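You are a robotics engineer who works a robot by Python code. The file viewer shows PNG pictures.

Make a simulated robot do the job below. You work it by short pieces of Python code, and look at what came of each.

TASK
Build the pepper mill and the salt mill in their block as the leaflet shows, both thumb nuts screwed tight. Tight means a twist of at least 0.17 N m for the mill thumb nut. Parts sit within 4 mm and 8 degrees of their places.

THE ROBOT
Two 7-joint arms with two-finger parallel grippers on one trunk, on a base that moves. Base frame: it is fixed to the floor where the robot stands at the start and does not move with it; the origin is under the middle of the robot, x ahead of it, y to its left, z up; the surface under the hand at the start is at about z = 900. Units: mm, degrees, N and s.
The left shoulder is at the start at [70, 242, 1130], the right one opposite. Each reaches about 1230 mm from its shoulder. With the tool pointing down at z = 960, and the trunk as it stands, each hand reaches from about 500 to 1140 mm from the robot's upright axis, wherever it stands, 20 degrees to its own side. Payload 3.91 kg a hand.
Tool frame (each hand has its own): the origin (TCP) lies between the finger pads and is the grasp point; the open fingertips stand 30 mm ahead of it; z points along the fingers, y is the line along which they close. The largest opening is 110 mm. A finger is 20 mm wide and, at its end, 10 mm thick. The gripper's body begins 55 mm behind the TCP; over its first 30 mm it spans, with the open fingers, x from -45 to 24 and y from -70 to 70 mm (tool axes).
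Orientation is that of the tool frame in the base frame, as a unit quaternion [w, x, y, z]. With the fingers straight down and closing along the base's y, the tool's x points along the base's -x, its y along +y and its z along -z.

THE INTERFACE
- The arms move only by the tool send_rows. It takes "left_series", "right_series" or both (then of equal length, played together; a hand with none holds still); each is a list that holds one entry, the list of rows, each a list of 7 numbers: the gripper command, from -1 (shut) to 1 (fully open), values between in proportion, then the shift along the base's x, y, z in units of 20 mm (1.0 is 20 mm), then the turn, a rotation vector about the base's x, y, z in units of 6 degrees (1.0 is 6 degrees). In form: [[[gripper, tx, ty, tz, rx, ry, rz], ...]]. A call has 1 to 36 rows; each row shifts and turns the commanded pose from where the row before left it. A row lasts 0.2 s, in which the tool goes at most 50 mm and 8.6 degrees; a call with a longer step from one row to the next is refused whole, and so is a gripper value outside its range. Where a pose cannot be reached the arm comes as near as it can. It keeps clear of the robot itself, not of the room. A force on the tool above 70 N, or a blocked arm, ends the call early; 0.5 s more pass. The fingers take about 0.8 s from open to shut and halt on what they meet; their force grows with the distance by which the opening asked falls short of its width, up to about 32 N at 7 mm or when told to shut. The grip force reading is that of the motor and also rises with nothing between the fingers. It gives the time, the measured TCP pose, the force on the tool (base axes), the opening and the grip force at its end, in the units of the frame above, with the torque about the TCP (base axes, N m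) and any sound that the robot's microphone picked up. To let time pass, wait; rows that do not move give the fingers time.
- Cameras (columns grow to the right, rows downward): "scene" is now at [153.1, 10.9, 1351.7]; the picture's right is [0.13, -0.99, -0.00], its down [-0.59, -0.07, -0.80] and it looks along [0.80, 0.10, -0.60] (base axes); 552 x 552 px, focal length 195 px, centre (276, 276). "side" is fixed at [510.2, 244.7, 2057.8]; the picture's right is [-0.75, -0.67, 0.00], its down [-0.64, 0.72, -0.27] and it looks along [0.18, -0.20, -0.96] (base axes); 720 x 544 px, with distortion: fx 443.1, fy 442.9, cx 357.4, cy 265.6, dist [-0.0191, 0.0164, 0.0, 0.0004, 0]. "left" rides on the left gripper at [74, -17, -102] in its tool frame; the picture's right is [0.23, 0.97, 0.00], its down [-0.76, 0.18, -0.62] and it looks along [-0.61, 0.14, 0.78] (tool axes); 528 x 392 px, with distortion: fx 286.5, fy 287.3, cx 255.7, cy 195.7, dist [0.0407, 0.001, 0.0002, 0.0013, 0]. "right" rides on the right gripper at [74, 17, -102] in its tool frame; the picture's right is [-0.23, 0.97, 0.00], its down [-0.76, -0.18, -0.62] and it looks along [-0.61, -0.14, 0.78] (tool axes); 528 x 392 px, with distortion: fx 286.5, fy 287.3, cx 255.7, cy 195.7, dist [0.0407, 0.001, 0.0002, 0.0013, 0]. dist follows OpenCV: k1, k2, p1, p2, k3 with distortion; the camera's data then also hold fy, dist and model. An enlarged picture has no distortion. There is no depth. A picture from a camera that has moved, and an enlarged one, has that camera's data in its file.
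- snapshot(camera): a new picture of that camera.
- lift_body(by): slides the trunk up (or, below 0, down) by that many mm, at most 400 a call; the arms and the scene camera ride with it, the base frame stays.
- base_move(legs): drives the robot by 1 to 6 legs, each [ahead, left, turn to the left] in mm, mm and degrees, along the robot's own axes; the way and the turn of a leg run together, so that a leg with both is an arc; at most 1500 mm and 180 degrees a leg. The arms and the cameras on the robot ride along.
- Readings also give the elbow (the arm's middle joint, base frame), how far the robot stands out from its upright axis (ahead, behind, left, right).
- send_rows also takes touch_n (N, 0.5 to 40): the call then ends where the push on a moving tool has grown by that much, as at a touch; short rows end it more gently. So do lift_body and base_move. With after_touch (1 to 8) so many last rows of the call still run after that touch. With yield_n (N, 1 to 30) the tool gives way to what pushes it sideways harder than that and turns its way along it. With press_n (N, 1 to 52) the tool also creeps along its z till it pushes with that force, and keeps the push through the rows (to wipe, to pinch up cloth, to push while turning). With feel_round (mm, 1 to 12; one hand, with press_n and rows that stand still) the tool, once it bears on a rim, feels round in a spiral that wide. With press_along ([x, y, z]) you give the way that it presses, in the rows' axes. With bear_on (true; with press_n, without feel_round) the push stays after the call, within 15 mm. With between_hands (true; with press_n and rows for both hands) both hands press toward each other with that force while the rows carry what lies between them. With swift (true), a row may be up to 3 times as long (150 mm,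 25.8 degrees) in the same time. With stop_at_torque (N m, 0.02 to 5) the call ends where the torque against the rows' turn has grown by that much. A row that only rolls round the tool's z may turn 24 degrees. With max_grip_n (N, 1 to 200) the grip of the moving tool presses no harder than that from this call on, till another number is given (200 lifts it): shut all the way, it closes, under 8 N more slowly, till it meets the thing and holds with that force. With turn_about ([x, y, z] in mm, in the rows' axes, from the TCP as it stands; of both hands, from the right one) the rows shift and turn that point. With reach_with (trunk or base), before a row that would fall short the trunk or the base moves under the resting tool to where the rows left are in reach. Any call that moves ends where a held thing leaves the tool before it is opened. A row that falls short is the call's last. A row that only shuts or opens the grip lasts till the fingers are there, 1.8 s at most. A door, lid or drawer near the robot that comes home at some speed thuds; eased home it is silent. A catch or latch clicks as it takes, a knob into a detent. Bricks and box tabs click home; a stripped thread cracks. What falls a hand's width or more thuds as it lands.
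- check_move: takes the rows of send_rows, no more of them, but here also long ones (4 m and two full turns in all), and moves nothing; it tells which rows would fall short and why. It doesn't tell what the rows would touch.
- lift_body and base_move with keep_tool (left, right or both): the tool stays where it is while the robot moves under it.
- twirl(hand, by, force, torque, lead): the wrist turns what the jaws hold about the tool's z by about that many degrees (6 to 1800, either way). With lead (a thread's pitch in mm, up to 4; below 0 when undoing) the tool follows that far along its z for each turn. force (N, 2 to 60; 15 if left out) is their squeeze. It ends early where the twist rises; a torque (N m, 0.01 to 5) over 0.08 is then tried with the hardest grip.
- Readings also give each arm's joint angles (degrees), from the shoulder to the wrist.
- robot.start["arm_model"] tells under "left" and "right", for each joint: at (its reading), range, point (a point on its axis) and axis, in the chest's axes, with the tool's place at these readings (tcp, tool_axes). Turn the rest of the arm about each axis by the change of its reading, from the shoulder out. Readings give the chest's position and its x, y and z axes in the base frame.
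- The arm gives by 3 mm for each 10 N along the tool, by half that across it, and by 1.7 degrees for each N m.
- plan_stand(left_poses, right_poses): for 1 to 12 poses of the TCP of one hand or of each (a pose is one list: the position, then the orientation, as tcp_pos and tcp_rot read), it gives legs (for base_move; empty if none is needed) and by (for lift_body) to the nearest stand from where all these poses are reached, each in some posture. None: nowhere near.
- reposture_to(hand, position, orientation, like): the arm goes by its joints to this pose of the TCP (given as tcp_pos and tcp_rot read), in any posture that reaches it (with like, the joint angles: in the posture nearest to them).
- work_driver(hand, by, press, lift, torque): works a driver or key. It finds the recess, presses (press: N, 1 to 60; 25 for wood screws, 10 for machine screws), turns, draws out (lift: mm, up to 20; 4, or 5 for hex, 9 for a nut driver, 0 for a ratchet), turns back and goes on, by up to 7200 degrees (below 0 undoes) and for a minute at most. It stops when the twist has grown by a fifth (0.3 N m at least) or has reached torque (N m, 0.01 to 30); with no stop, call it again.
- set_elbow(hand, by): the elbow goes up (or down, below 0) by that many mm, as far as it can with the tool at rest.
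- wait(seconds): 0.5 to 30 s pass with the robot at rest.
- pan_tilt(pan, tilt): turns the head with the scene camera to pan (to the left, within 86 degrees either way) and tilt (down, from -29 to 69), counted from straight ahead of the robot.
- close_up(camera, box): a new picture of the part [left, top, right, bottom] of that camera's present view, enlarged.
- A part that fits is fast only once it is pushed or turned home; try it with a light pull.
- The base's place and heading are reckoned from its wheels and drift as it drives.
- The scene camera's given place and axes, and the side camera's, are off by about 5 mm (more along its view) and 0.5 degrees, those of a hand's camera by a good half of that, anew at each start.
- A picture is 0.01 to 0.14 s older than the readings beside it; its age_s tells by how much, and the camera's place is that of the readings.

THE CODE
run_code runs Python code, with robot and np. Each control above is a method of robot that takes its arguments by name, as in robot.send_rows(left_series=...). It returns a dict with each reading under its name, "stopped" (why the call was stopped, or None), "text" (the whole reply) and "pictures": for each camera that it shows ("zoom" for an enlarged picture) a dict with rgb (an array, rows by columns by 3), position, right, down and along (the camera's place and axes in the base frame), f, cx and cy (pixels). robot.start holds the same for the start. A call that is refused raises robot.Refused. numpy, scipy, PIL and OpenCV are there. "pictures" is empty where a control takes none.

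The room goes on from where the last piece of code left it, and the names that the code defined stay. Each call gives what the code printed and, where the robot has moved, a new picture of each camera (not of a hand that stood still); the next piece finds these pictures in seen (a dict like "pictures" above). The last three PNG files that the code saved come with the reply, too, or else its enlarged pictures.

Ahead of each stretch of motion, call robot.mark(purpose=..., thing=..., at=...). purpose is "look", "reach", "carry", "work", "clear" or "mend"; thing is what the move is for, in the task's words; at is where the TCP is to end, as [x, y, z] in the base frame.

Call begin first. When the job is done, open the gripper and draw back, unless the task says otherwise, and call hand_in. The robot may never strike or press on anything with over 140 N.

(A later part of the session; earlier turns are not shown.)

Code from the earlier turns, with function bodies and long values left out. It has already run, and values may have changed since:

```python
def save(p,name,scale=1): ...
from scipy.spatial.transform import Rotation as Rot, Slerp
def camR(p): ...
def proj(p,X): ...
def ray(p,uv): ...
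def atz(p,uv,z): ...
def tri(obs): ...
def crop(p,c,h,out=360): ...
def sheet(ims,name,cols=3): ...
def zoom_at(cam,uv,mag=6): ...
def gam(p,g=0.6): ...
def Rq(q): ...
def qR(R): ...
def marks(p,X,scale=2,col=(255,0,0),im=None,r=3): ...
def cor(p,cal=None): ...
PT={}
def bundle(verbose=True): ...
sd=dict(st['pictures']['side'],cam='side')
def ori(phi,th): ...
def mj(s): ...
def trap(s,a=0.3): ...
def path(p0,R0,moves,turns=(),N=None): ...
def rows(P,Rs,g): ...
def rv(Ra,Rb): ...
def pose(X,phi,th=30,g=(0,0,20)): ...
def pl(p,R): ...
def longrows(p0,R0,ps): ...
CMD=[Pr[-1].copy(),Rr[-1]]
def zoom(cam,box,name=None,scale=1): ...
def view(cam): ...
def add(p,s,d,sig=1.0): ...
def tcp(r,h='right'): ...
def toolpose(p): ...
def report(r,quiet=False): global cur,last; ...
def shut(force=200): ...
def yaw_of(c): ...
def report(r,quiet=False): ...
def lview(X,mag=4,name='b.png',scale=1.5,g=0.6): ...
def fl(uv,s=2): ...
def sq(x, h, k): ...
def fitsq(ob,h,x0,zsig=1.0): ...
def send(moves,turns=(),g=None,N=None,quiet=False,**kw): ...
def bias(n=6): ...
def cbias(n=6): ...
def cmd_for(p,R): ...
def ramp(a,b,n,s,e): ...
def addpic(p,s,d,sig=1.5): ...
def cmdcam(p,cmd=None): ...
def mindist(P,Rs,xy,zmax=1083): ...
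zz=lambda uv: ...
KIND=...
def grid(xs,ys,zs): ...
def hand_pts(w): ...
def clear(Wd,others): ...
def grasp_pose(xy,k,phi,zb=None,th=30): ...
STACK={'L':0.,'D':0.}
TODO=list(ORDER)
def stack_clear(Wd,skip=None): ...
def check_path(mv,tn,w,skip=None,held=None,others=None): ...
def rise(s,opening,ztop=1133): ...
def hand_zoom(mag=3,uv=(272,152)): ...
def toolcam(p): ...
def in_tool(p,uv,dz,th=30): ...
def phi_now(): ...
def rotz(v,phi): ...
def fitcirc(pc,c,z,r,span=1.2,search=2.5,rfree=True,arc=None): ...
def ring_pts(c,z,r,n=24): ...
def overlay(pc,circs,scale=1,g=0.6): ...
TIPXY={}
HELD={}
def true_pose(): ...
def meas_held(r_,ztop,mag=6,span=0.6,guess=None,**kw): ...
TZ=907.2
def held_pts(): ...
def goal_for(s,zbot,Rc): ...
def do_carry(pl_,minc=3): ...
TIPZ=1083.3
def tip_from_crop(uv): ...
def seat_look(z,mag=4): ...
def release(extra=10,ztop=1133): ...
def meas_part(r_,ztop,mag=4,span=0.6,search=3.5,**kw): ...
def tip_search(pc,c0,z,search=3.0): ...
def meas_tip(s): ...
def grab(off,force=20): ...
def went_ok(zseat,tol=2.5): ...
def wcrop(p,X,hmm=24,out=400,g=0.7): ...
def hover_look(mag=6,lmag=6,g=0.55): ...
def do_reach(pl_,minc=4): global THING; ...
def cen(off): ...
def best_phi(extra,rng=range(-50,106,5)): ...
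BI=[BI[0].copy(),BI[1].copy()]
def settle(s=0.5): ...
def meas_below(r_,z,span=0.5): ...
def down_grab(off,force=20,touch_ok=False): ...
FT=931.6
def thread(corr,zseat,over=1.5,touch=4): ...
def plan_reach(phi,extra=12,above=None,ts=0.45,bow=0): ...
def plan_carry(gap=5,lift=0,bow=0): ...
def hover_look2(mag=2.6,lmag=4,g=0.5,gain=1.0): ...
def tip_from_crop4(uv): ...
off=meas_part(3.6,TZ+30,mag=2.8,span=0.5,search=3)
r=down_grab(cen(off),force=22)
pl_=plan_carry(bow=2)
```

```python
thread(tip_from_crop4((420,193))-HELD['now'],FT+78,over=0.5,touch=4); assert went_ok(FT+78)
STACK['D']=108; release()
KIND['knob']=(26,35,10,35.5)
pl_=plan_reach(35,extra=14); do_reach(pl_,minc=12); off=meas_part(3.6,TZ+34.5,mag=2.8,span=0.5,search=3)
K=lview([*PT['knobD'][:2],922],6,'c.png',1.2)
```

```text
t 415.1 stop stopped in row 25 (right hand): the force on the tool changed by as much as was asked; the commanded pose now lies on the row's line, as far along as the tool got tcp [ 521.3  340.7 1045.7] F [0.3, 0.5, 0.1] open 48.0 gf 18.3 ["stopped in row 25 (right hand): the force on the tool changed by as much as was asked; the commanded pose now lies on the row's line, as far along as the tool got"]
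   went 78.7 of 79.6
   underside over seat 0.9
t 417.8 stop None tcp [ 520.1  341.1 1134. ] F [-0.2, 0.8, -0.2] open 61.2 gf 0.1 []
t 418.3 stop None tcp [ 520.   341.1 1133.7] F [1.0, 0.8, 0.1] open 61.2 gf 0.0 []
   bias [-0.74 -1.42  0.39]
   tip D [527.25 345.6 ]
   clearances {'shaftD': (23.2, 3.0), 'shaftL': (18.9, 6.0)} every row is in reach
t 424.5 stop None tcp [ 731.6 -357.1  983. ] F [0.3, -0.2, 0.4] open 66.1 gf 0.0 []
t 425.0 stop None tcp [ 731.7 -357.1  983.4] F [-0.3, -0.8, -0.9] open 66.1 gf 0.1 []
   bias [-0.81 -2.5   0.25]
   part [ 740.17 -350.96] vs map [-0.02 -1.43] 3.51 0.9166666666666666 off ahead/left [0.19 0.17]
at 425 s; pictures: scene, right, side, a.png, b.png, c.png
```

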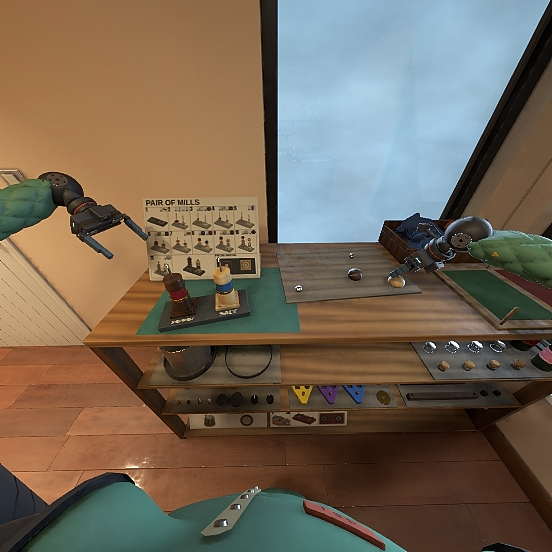

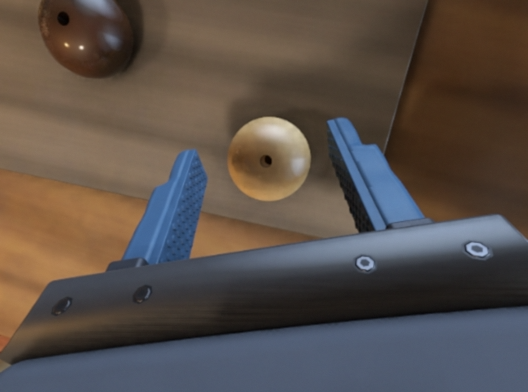

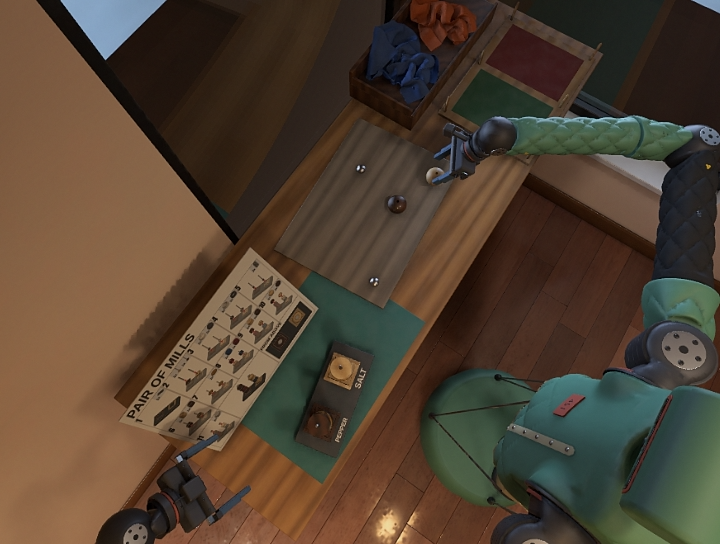

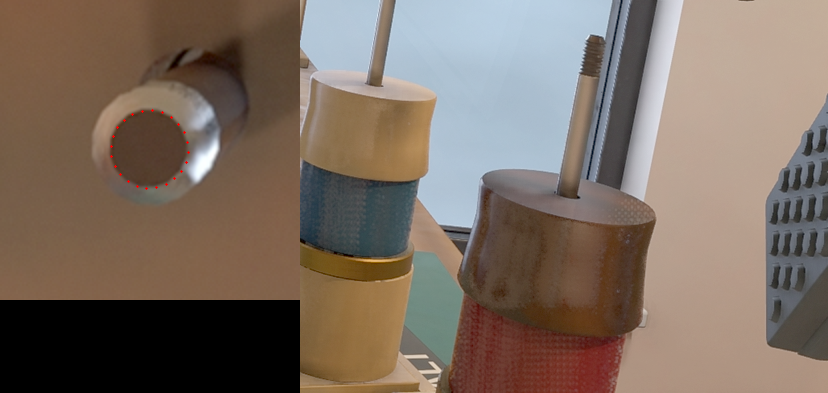

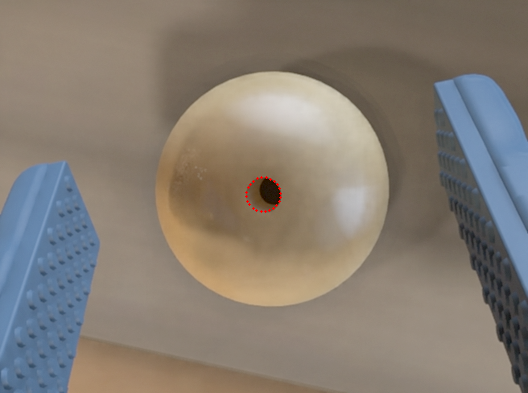

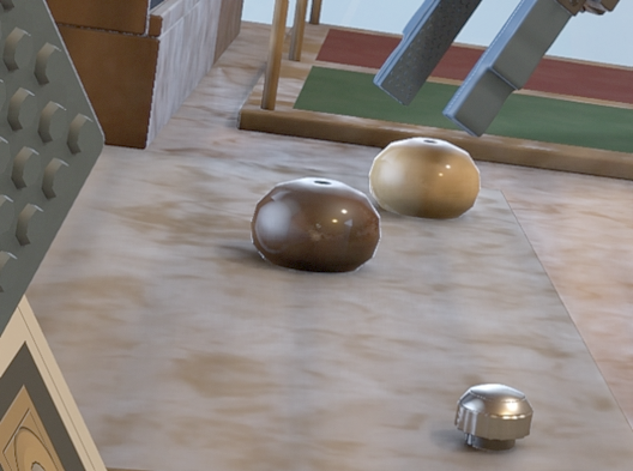

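```python
print('wall foot',atz(cor(sd),(560,205),0),atz(cor(sd),(640,255),0),'elbow',last['right_elbow'])
r=down_grab(cen(off),force=22); meas_held(3.55,TZ+34.5,mag=6)
assert 45<r['right_opening']<54
pl_=plan_carry(); do_carry(pl_,minc=12); hover_look2(mag=6)
```

```text
wall foot [  356.87 -1131.11     0.  ] [  -88.93 -1175.24     0.  ] elbow [274.9, -741.0, 1095.4]
t 428.0 stop None tcp [ 733.3 -354.4  942.8] F [0.8, -0.1, 0.5] open 66.1 gf 0.1 []
t 429.5 stop None tcp [ 733.1 -354.4  942.5] F [-0.3, 0.7, 0.3] open 50.5 gf 19.4 []
   held [ 741.28 -350.57] 3.46 0.75 ahead/left [11.13 -0.87 -1.  ]
   clearances {} every row is in reach
t 435.0 stop None tcp [ 567.1  217.9 1123.7] F [-0.2, 0.1, 0.2] open 50.5 gf 19.3 []
t 435.5 stop None tcp [ 567.1  217.8 1123.8] F [0.0, -0.1, -0.5] open 50.5 gf 18.8 []
   bias [ 0.1  -2.02  0.53]
   axis now [574.46 224.99] shift in hand [-0.14  0.  ] 3.61 1.0 tip [573.67 224.54]
at 436 s; pictures: scene, right, side, a.png
```

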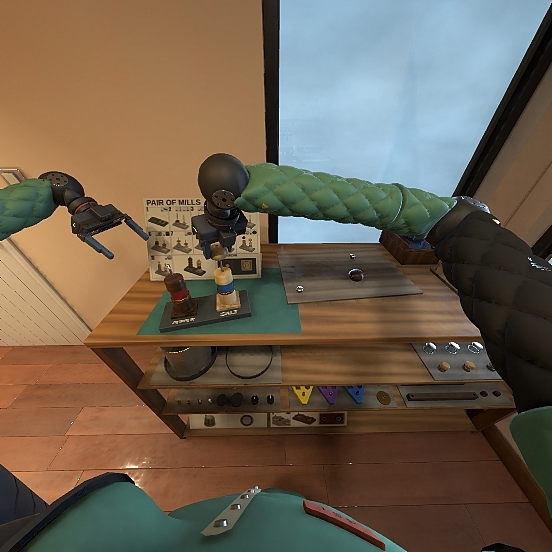

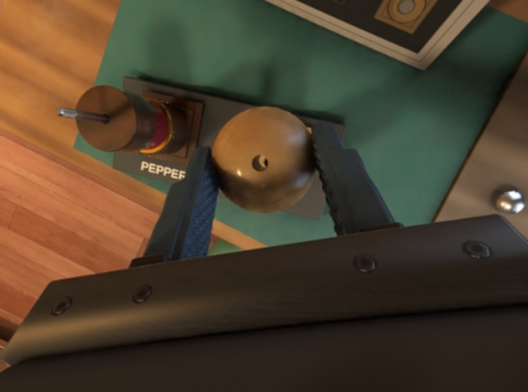

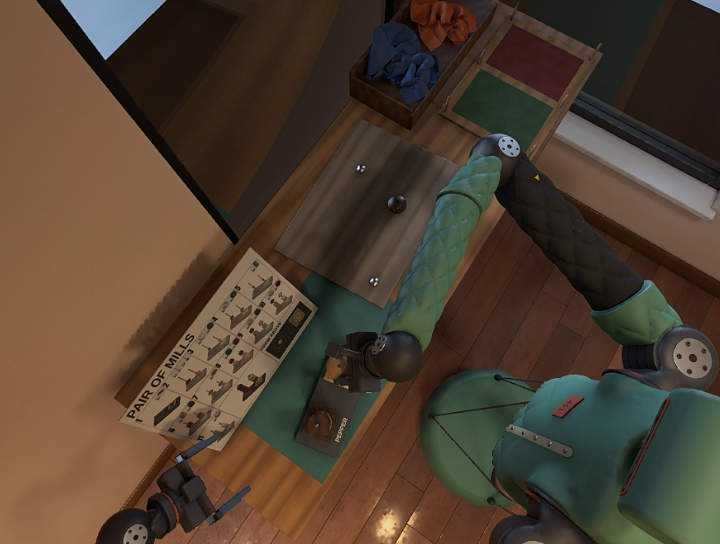

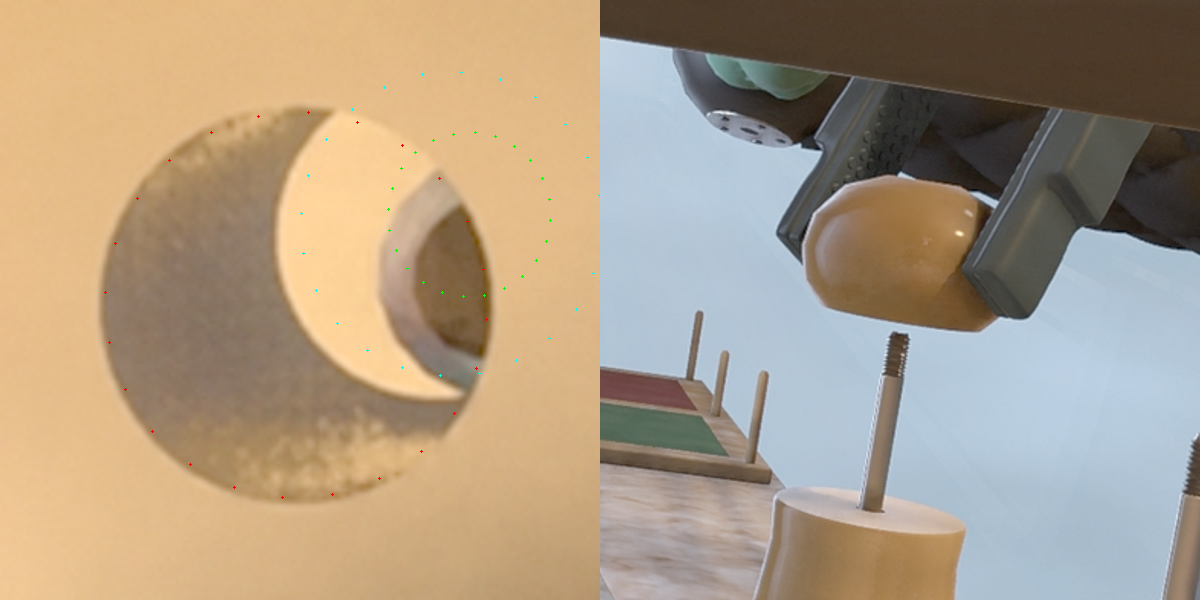

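```python
thread(tip_from_crop4((496,275))-HELD['now'],FT+108.3,over=0.5,touch=4); assert went_ok(FT+108.3)
STACK['L']=143; release()
pl_=plan_reach(45,extra=14); do_reach(pl_,minc=12); off=meas_part(3.6,TZ+34.5,mag=2.8,span=0.5,search=3)
```

```text
t 439.5 stop None tcp [ 564.6  218.1 1074.9] F [0.6, -0.3, 0.1] open 50.5 gf 18.5 []
   went 49.2 of 48.7
   underside over seat -0.5
t 442.0 stop None tcp [ 564.9  218.2 1133.9] F [0.6, -0.2, 0.4] open 61.7 gf 0.0 []
t 442.5 stop None tcp [ 564.7  218.  1134.1] F [-0.4, 0.6, -0.4] open 61.7 gf 0.0 []
   bias [-0.41 -1.06  1.09]
   tip L [573.67 224.04]
   clearances {'shaftL': (22.6, 3.0)} every row is in reach
t 447.6 stop None tcp [ 758.6 -218.6  983.4] F [-1.0, -0.1, 0.0] open 65.7 gf 0.1 []
t 448.1 stop None tcp [ 758.8 -218.5  983.3] F [-0.5, -0.3, 0.2] open 65.7 gf 0.1 []
   bias [-0.27 -1.34  1.  ]
   part [ 765.38 -211.34] vs map [-0.28 -0.02] 3.6 0.8888888888888888 off ahead/left [0.31 0.91]
at 448 s; pictures: scene, right, side, a.png, b.png
```

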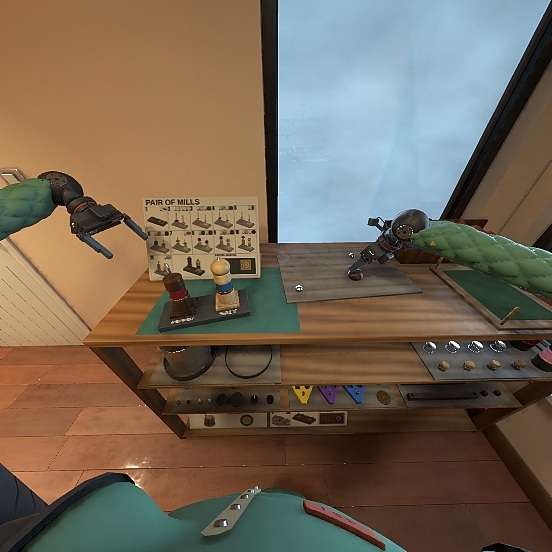

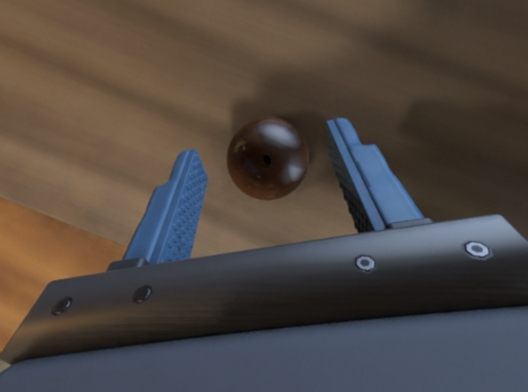

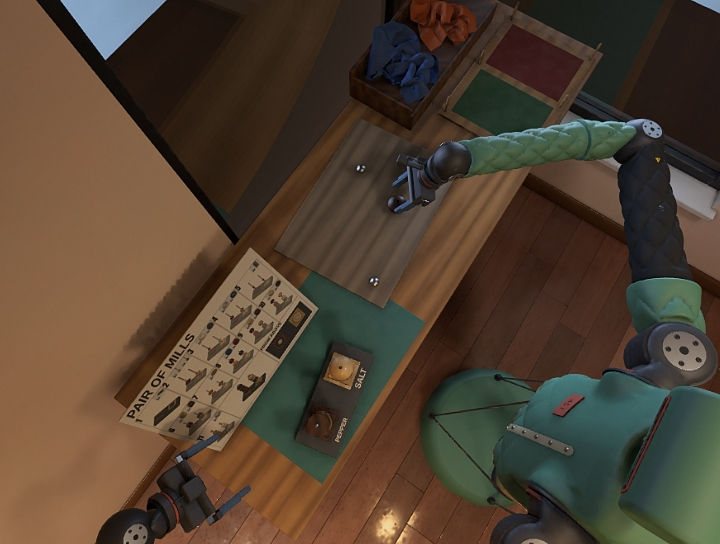

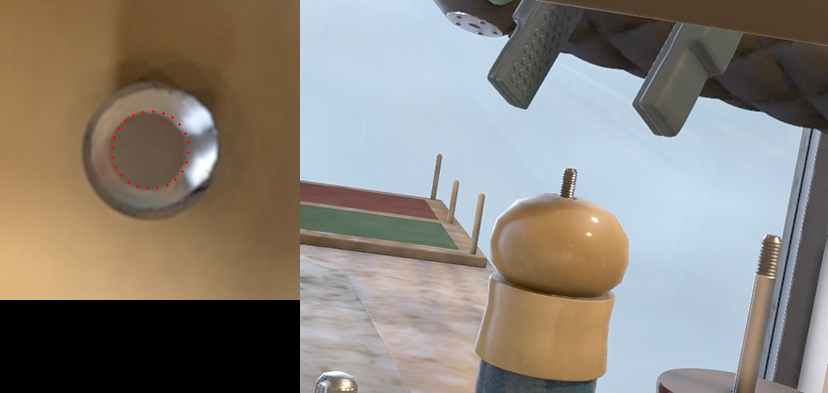

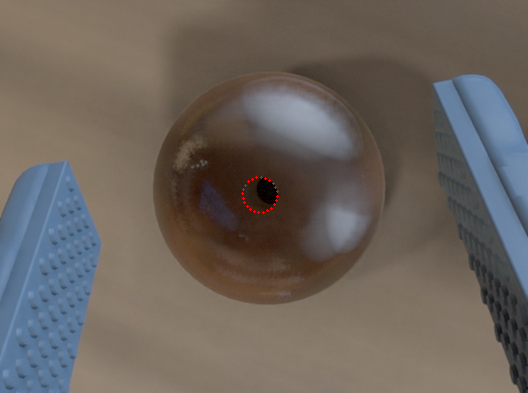

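```python
r=down_grab(cen(off),force=22); meas_held(3.6,TZ+34.5,mag=6)
assert 45<r['right_opening']<54
pl_=plan_carry(); do_carry(pl_,minc=12); hover_look2(mag=6)
```

```text
t 451.1 stop None tcp [ 758.1 -218.1  942.9] F [-0.1, 0.4, -0.7] open 65.7 gf 0.0 []
t 452.4 stop None tcp [ 757.8 -218.1  942.9] F [-0.9, -0.2, -0.4] open 52.3 gf 18.8 []
   held [ 765.71 -211.19] 3.63 0.8888888888888888 ahead/left [10.34 -0.68 -1.  ]
   clearances {'shaftL': (18.0, 17.5)} every row is in reach
t 457.9 stop None tcp [ 518.7  340.  1123.4] F [0.1, 0.3, -0.7] open 52.3 gf 19.4 []
t 458.4 stop None tcp [ 518.8  339.9 1123.5] F [0.0, 0.4, -0.9] open 52.3 gf 19.6 []
   bias [-0.33 -1.01  0.59]
   axis now [527.21 345.91] shift in hand [ 0.03 -0.01] 3.66 1.0 tip [527.25 345.6 ]
at 458 s; pictures: scene, right, side, a.png
```

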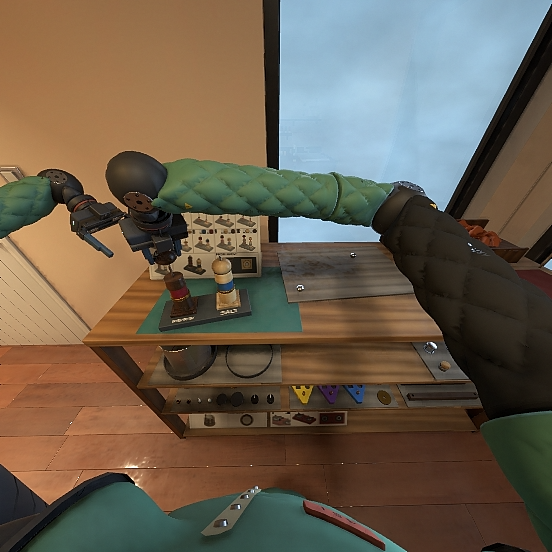

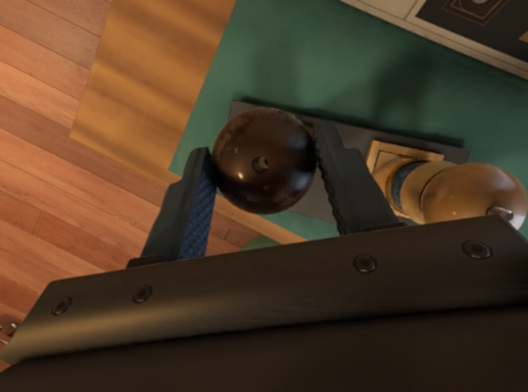

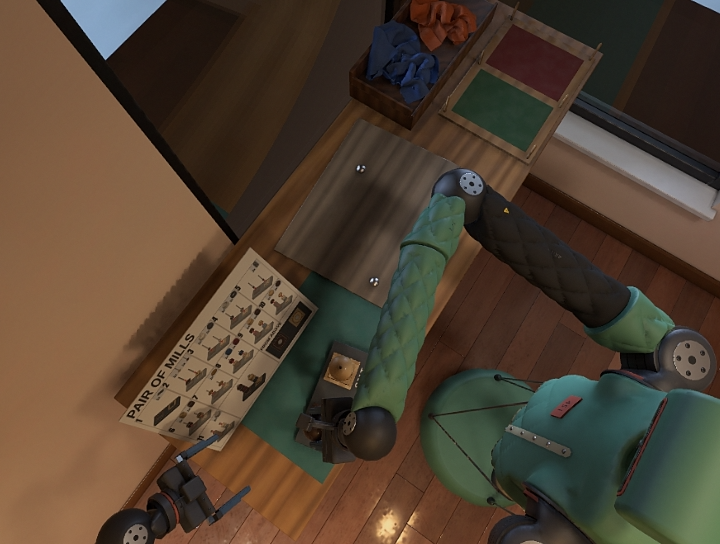

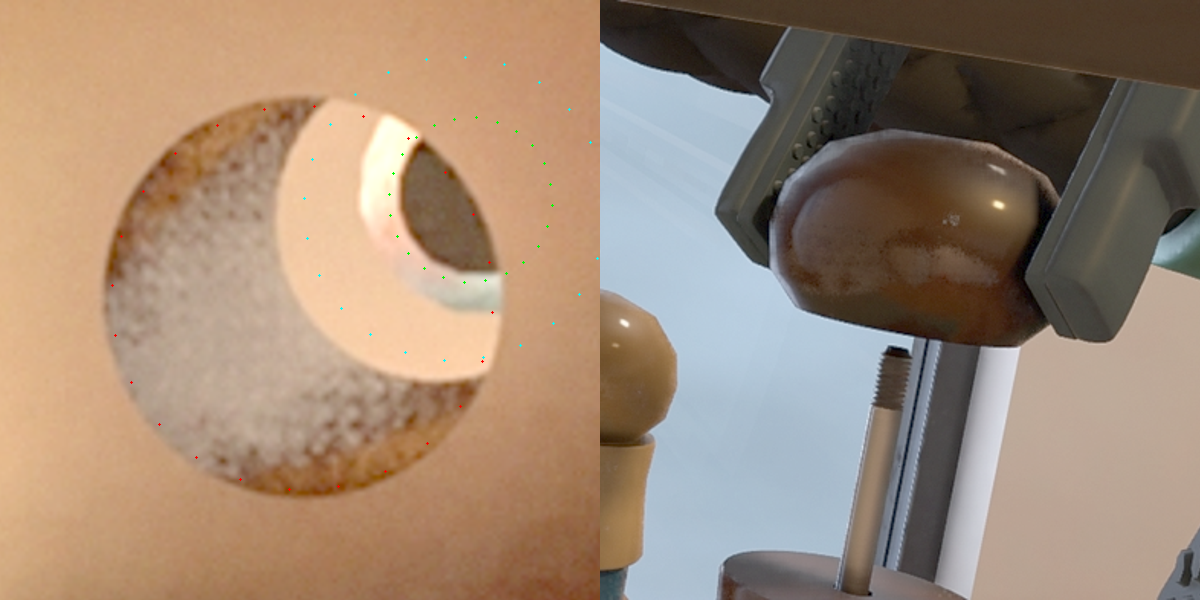

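```python
thread(tip_from_crop4((481,191))-HELD['now'],FT+108.3,over=0.5,touch=4); assert went_ok(FT+108.3)
STACK['D']=143; release()
K=lview([*PT['nut1'][:2],917],6,None); u=proj(cor(K),[*PT['nut1'][:2],917]); crop(gam(K,0.7),u,45,630).rotate(180).save('b.png'); print('mm per px',np.linalg.norm(PT['nut1']-cor(K)['position'])/K['f']/7)
def seq(ps): return robot.check_move(right_series=[longrows(CMD[0],CMD[1],ps)])['text']
for phi in (45,90,135):
    print(phi)
    print(seq([(np.array([665,-2,1000.]),ori(phi,0)),(np.array([665,-2,940.]),ori(phi,0)),(np.array([573,224,1130.]),ori(phi,0)),(np.array([573,224,1105.]),ori(phi,0))]))
    print(seq([(np.array([915,-229,1000.]),ori(phi,0)),(np.array([915,-229,940.]),ori(phi,0)),(np.array([527,346,1135.]),ori(phi,0)),(np.array([527,346,1105.]),ori(phi,0))]))
print(last['text'])
```

```text
t 462.2 stop None tcp [ 521.6  339.6 1075.5] F [0.0, -0.3, -0.6] open 52.3 gf 19.4 []
   went 48.5 of 48.0
   underside over seat -0.5
t 464.8 stop None tcp [ 520.8  340.7 1134. ] F [0.3, -0.3, 0.0] open 61.6 gf 0.1 []
t 465.3 stop None tcp [ 519.9  339.4 1132.9] F [0.0, -0.4, -0.4] open 61.6 gf 0.1 []
   bias [-0.19 -1.04  0.15]
   tip D [527.95 345.5 ]
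mm per px 0.05694530525099241
45
every row is in reach
every row is in reach
90
every row is in reach
every row is in reach
135
every row is in reach
every row is in reach
clock: 465.3
left_tcp_pos: [611.9, 534.6, 1100.8]
left_tcp_rot: [0.248, 0.71, 0.587, -0.299]
left_wrist_force: [0.1, -0.4, 0.2]
left_mean force: [0.02, -0.64, 0.15]
left_torque: [0.02, 0.03, 0.03]
left_opening: 110.0
left_gripper_force: 0.2
left_joint angles: [78.6, 84.9, -65.8, 103.1, 136.9, -93.5, -76.2]
left_elbow: [153.1, 777.4, 1130.7]
right_tcp_pos: [519.9, 339.4, 1132.9]
right_tcp_rot: [-0.098, 0.893, 0.369, 0.239]
right_wrist_force: [0.0, -0.4, -0.4]
right_mean force: [-0.26, 0.18, -0.05]
right_torque: [0.01, -0.02, 0.01]
right_opening: 61.6
right_gripper_force: 0.1
right_joint angles: [98.8, -0.5, -77.5, 110.8, -105.4, 86.6, 67.0]
right_elbow: [603.7, -203.3, 1224.5]
trunk travel left (down, up): [-578.0, 362.0]
robot x, y, heading: [0.0, 2.8, 0.1]
stands out: [697.0, 270.0, 862.0, 306.0]
chest position: [8.5, 6.7, 1131.6]
chest axes: [[1.0, 0.0, -0.0079], [0.0, 1.0, -0.006], [0.0079, 0.006, 1.0]]
head pan, tilt: [7.2, 36.1]
at 465 s; pictures: scene, right, side, a.png, b.png
```

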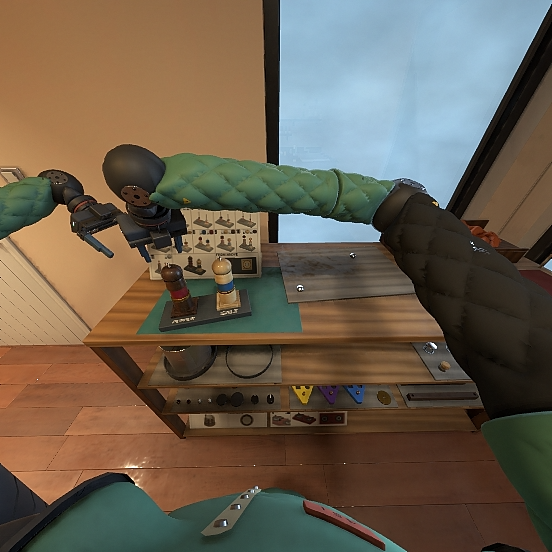

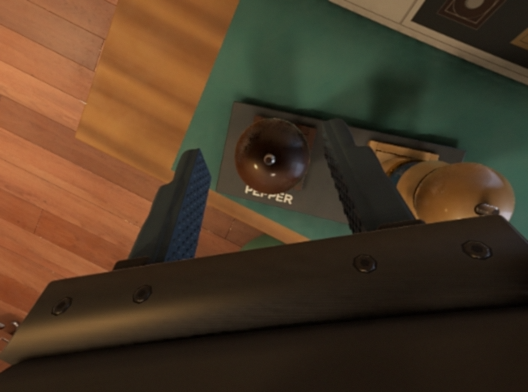

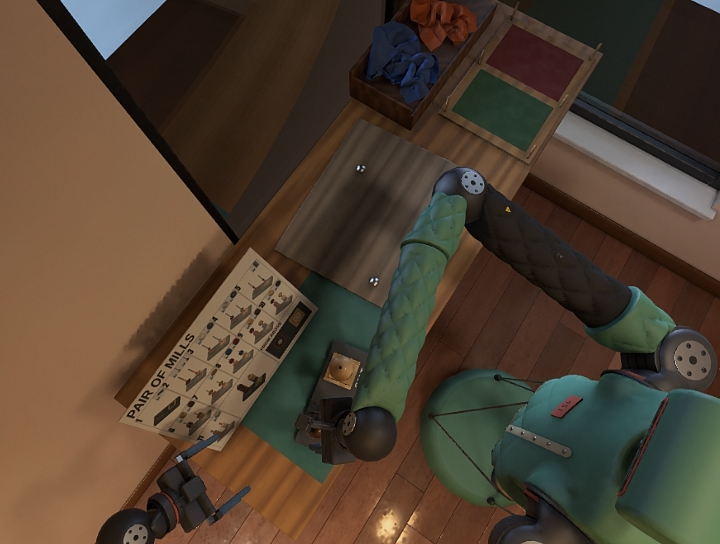

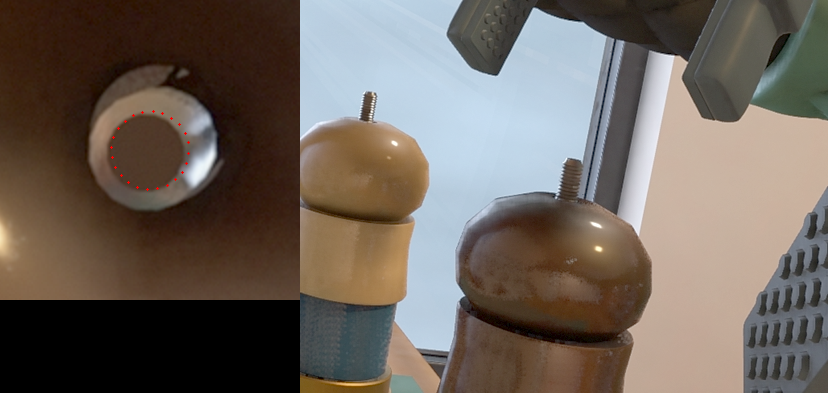

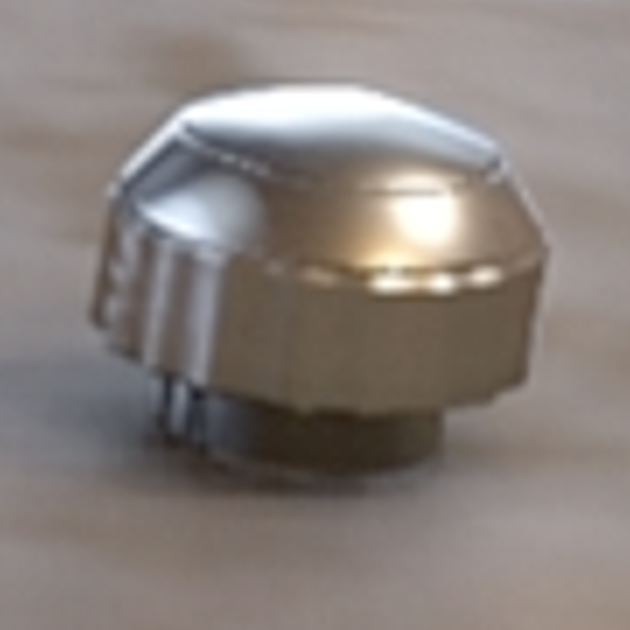

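```python
K=lview([*TIPXY['D'],1079],6,None); pc=cor(K); u=proj(pc,[*TIPXY['D'],1079]); crop(gam(K,0.7),u,50,600).rotate(180).save('c.png'); print('px per mm in crop',np.linalg.norm(proj(pc,[*TIPXY['D'],1080])-proj(pc,[*TIPXY['D'],1079]))*6)
KIND['nut']=(12,19,0,33.7)
def plan_reach_nut(phi,above=27,w=38):
    n,k,s=TODO[0]; pg=np.r_[PT[n][:2]+[0,-0.6],TZ+KIND[k][3]+above]-BI[0]; Rb=Rot.from_rotvec(-np.radians(BI[1])); Rg=Rb*ori(phi,0); d=pg-CMD[0]
    N=int(np.ceil(np.linalg.norm(d[:2])/36))+6; low=1012-pg[2]
    dphi=(phi-phi_now()+180)%360-180; Rz=Rot.from_euler('z',dphi,degrees=True); tilt=rv(CMD[1],Rz.inv()*Rg)
    mv=[(d*[1,1,0],0,N),([0,0,d[2]+low],int(N*.5),N-int(N*.5)+1),([0,0,-low],N-1,6)]; tn=[(tilt,4,N-4),([0,0,dphi],3,N)]
    c,txt=check_path(mv+[([0,0,-above],N+5,3)],tn,w,others=TODO[1:]); return dict(mv=mv,tn=tn,w=w,pg=pg,c=c,txt=txt,N=N+5)
pl_=plan_reach_nut(130); do_reach(pl_,minc=12)
p=zoom_at('right',proj(cmdcam(cur),[*PT['nut1'][:2],917]),6); NP=cmdcam(p,CMD); P,R=true_pose(); print(P,rv(ori(130,0),R),last['right_joint angles'])
overlay(NP,[(P,TZ+5,12),(P,TZ+12.5,12),(P,TZ,8)],2).save('a.png')
K=lview([*PT['nut1'][:2],925],6,'b.png',1.2)
```

```text
px per mm in crop 32.602149716434745
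   clearances {'shaftD': (20.1, 2.5), 'shaftL': (19.9, 6.0)} every row is in reach
t 470.2 stop None tcp [664.9  -2.  969.5] F [-0.4, -0.5, -0.8] open 37.7 gf 0.0 []
t 470.7 stop None tcp [664.9  -2.2 969.6] F [0.1, 0.6, -0.1] open 37.7 gf 0.0 []
   bias [ 0.02 -0.96  1.04]
[664.76  -2.29 968.79] [-0. -0.  0.] [86.3, 31.3, -82.2, 113.9, -91.3, 96.5, -47.6]
at 471 s; pictures: scene, right, side, c.png, a.png, b.png
```

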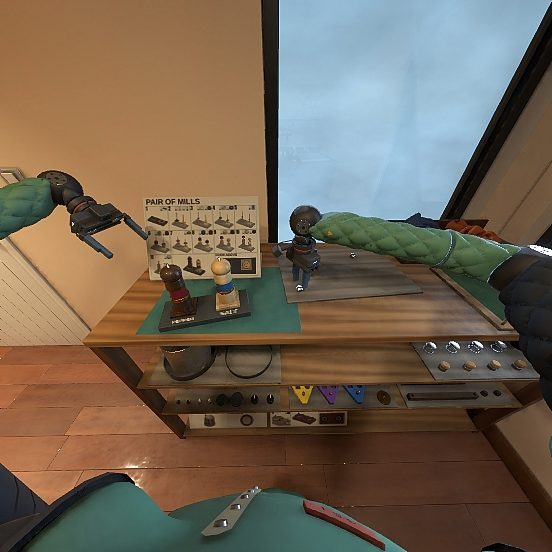

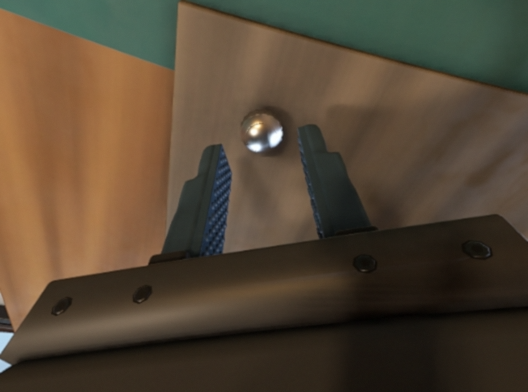

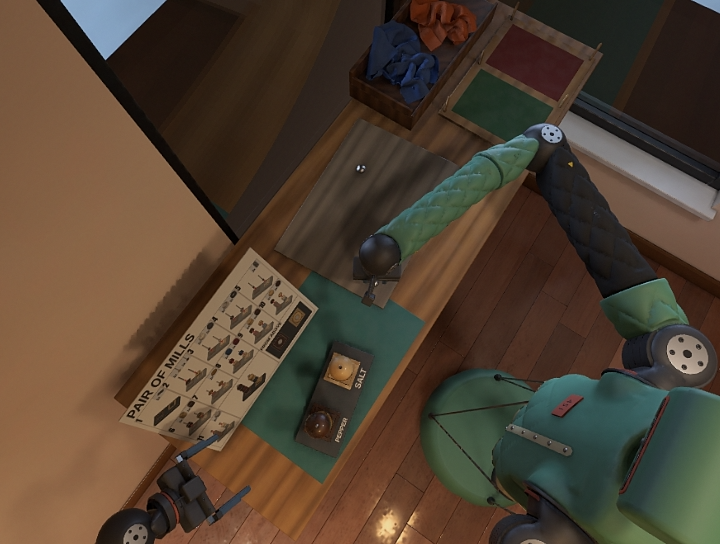

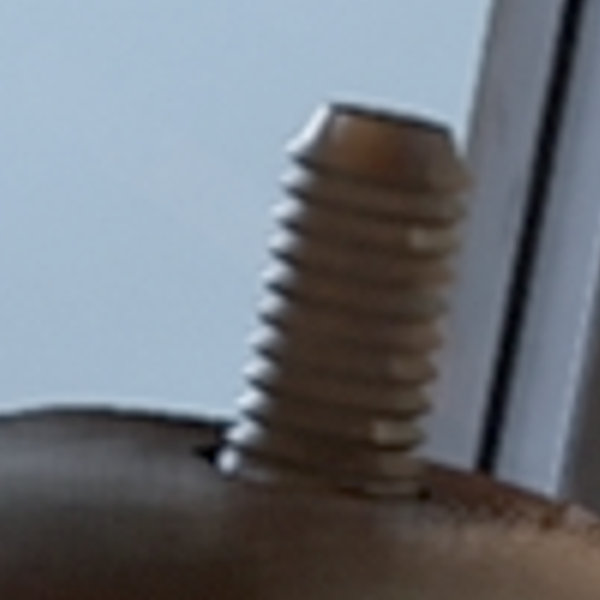

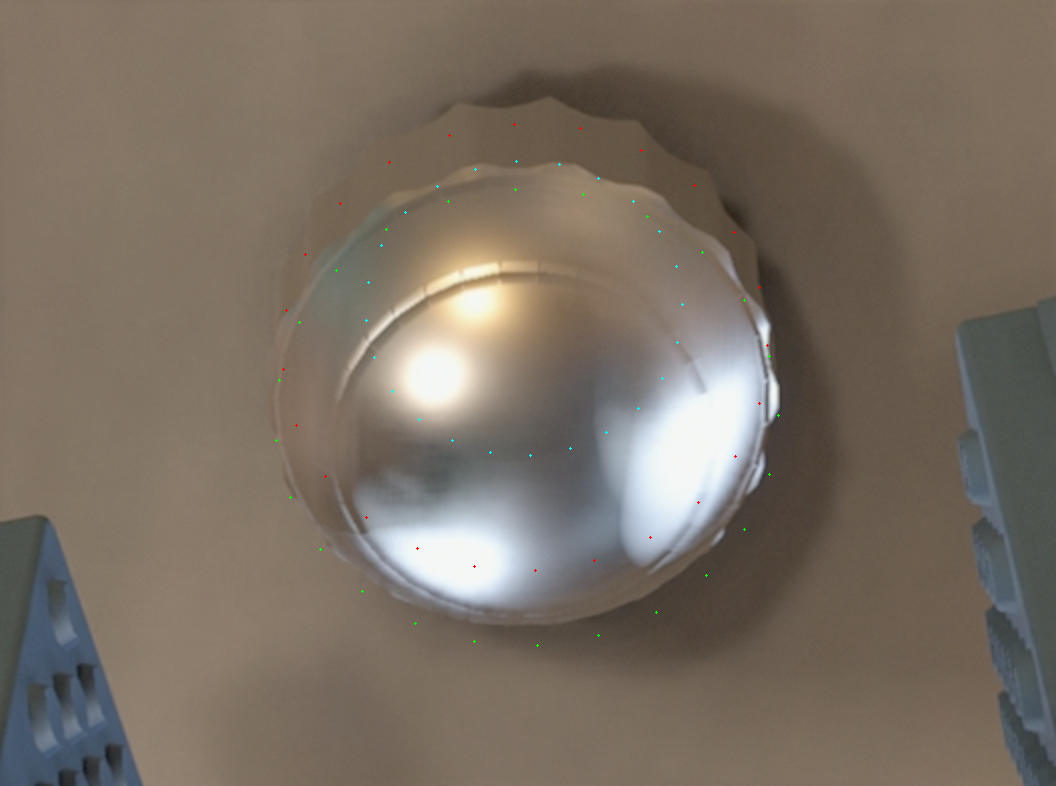

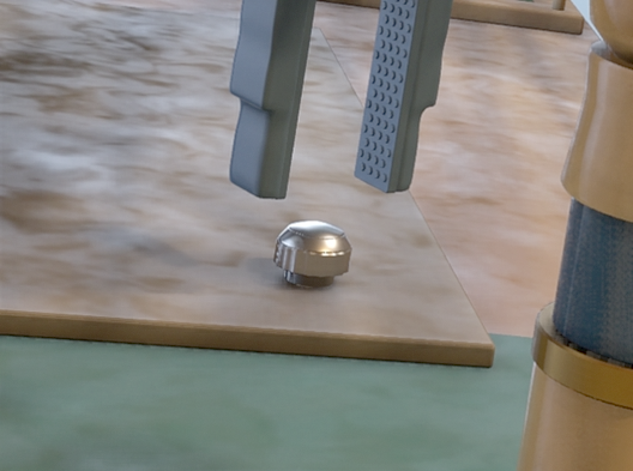

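```python
c,rr_,ql=fitcirc(NP,P[:2],TZ+12.2,11.8,span=0.6,search=2.5); print(c-P[:2],rr_,ql,rotz(np.r_[c-P[:2],0],-130))
off=rotz([1.2,0,0],130)+rotz([0,rotz(np.r_[c-P[:2],0],-130)[1]+0.55,0],130); print(off)
r=down_grab(off,force=200)
def nut_in_hand(zb,name='a.png'):
    P,R=true_pose(); p=zoom_at('right',proj(cmdcam(cur),[P[0],P[1],zb+8]),6); pc=cmdcam(p,CMD)
    c,rr_,ql=fitcirc(pc,P[:2],zb+12.2,11.8,span=0.6,search=2.0); print('   nut off axis (tool x, left)',rotz(np.r_[c-P[:2],0],-phi_now())[:2],rr_,ql)
    im=overlay(pc,[(P,zb+5,12),(P,zb+12.2,12),(P,zb,8)],2)
    tips=P+R.apply(grid([-9.5,9.5],[-last['right_opening']/2,last['right_opening']/2],[30])); marks(pc,tips,2,(255,255,0),im,r=6).save(name); return c,pc
c,pc=nut_in_hand(TZ)
K=lview([*PT['nut1'][:2],925],6,'b.png',1.5)
```

```text
[-0.42  0.92] 11.880393210804492 0.5972222222222222 [ 0.98 -0.27  0.  ]
[-0.99  0.74  0.  ]
t 473.0 stop None tcp [664.   -2.5 941.9] F [0.2, 0.4, -0.3] open 37.7 gf 0.1 []
t 473.8 stop None tcp [664.2  -2.6 941.4] F [-0.3, -0.6, 0.4] open 23.5 gf 32.3 []
   nut off axis (tool x, left) [ 0.2  -0.57] 12.021051196397602 0.5555555555555556
at 474 s; pictures: scene, right, side, a.png, b.png
```

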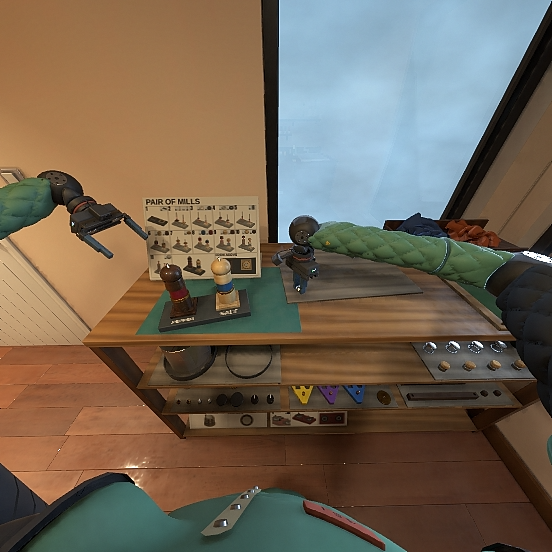

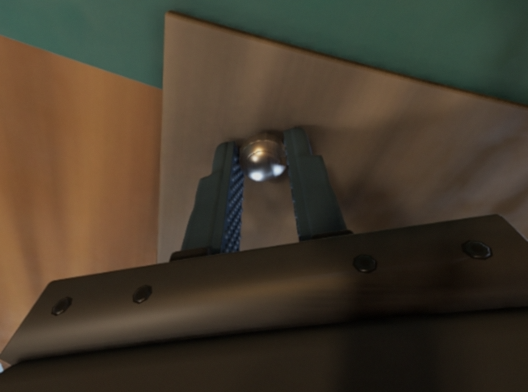

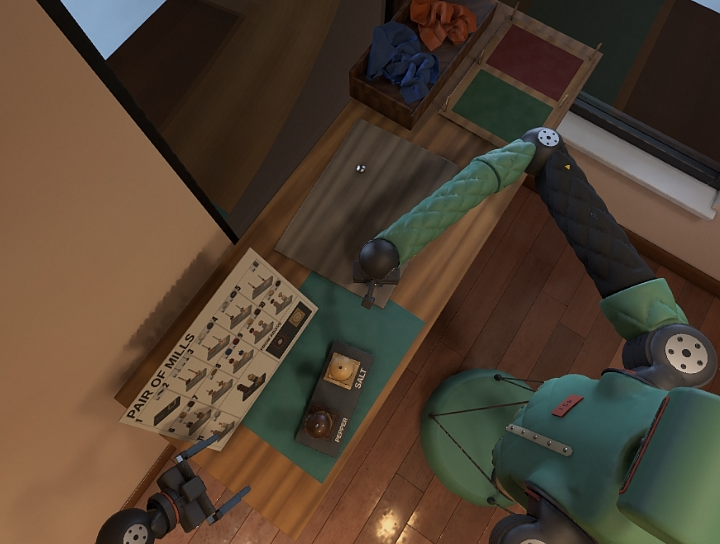

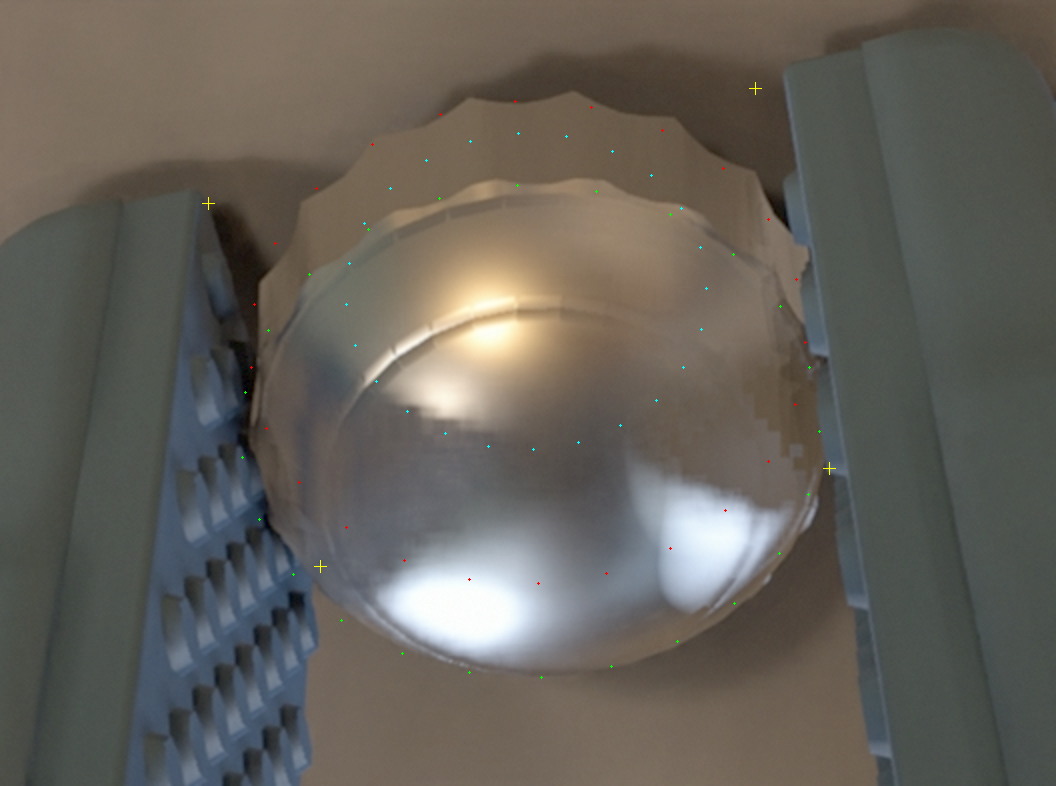

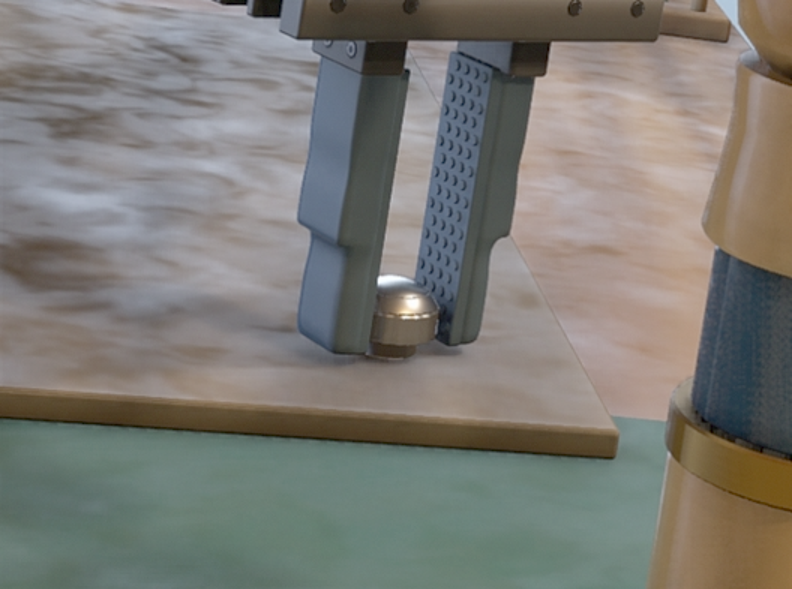

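```python
def plan_carry_nut(phi,gap=22):
    n,k,s=TODO[0]; dphi=(phi-phi_now()+180)%360-180
    g=np.r_[TIPXY[s],TIPZ+gap+HELD['zt']]-BI[0]; d=g-CMD[0]; N=int(np.ceil(np.linalg.norm(d[:2])/36))+5
    mv=[([0,0,d[2]],0,11),(d*[1,1,0],5,N)]; tn=[([0,0,dphi],4,N)]
    held=np.vstack([ring_pts((0,0),z,12,12) for z in (HELD['zt'],HELD['zt']-10)])
    c,txt=check_path(mv,tn,24,skip=None,held=held); return dict(mv=mv,tn=tn,g=g,c=c,txt=txt)
HELD['zt']=true_pose()[0][2]-TZ; print(HELD['zt'])
pl_=plan_carry_nut(192); do_carry(pl_,minc=12)
def nut_hover():
    n,k,s=TODO[0]; P,R=true_pose(); print(P,last['right_joint angles'],'tilt',rv(ori(phi_now(),0),tcp(last)[1]),rv(ori(phi_now(),0),toolpose(cur)[1]))
    p=zoom_at('right',proj(cmdcam(cur),[P[0],P[1],TIPZ+12]),6); pc=cmdcam(p,CMD); HELD['hov']=pc; zb=P[2]-HELD['zt']
    overlay(pc,[(P,zb+5,12),(P,TIPZ,1.95),(P,TIPZ-1.5,3)],2).save('a.png')
    HELD['K']=lview([P[0],P[1],TIPZ+12],6,'b.png',2)
nut_hover()
```

```text
33.700000000000045
   clearances {'shaftL': (21.0, 15.5)} every row is in reach
t 477.5 stop None tcp [ 573.9  224.7 1137.9] F [0.6, 0.0, -0.5] open 23.5 gf 32.5 []
t 478.0 stop None tcp [ 573.8  224.8 1137.8] F [0.5, -0.1, 0.2] open 23.5 gf 31.6 []
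   bias [ 0.1  -0.36  0.12]
[ 573.75  224.64 1138.08] [100.9, 7.3, -78.3, 103.5, -77.0, 99.3, -93.1] tilt [ 0.35 -0.08 -0.41] [ 0.41 -0.13 -0.33]
at 478 s; pictures: scene, right, side, a.png, b.png
```

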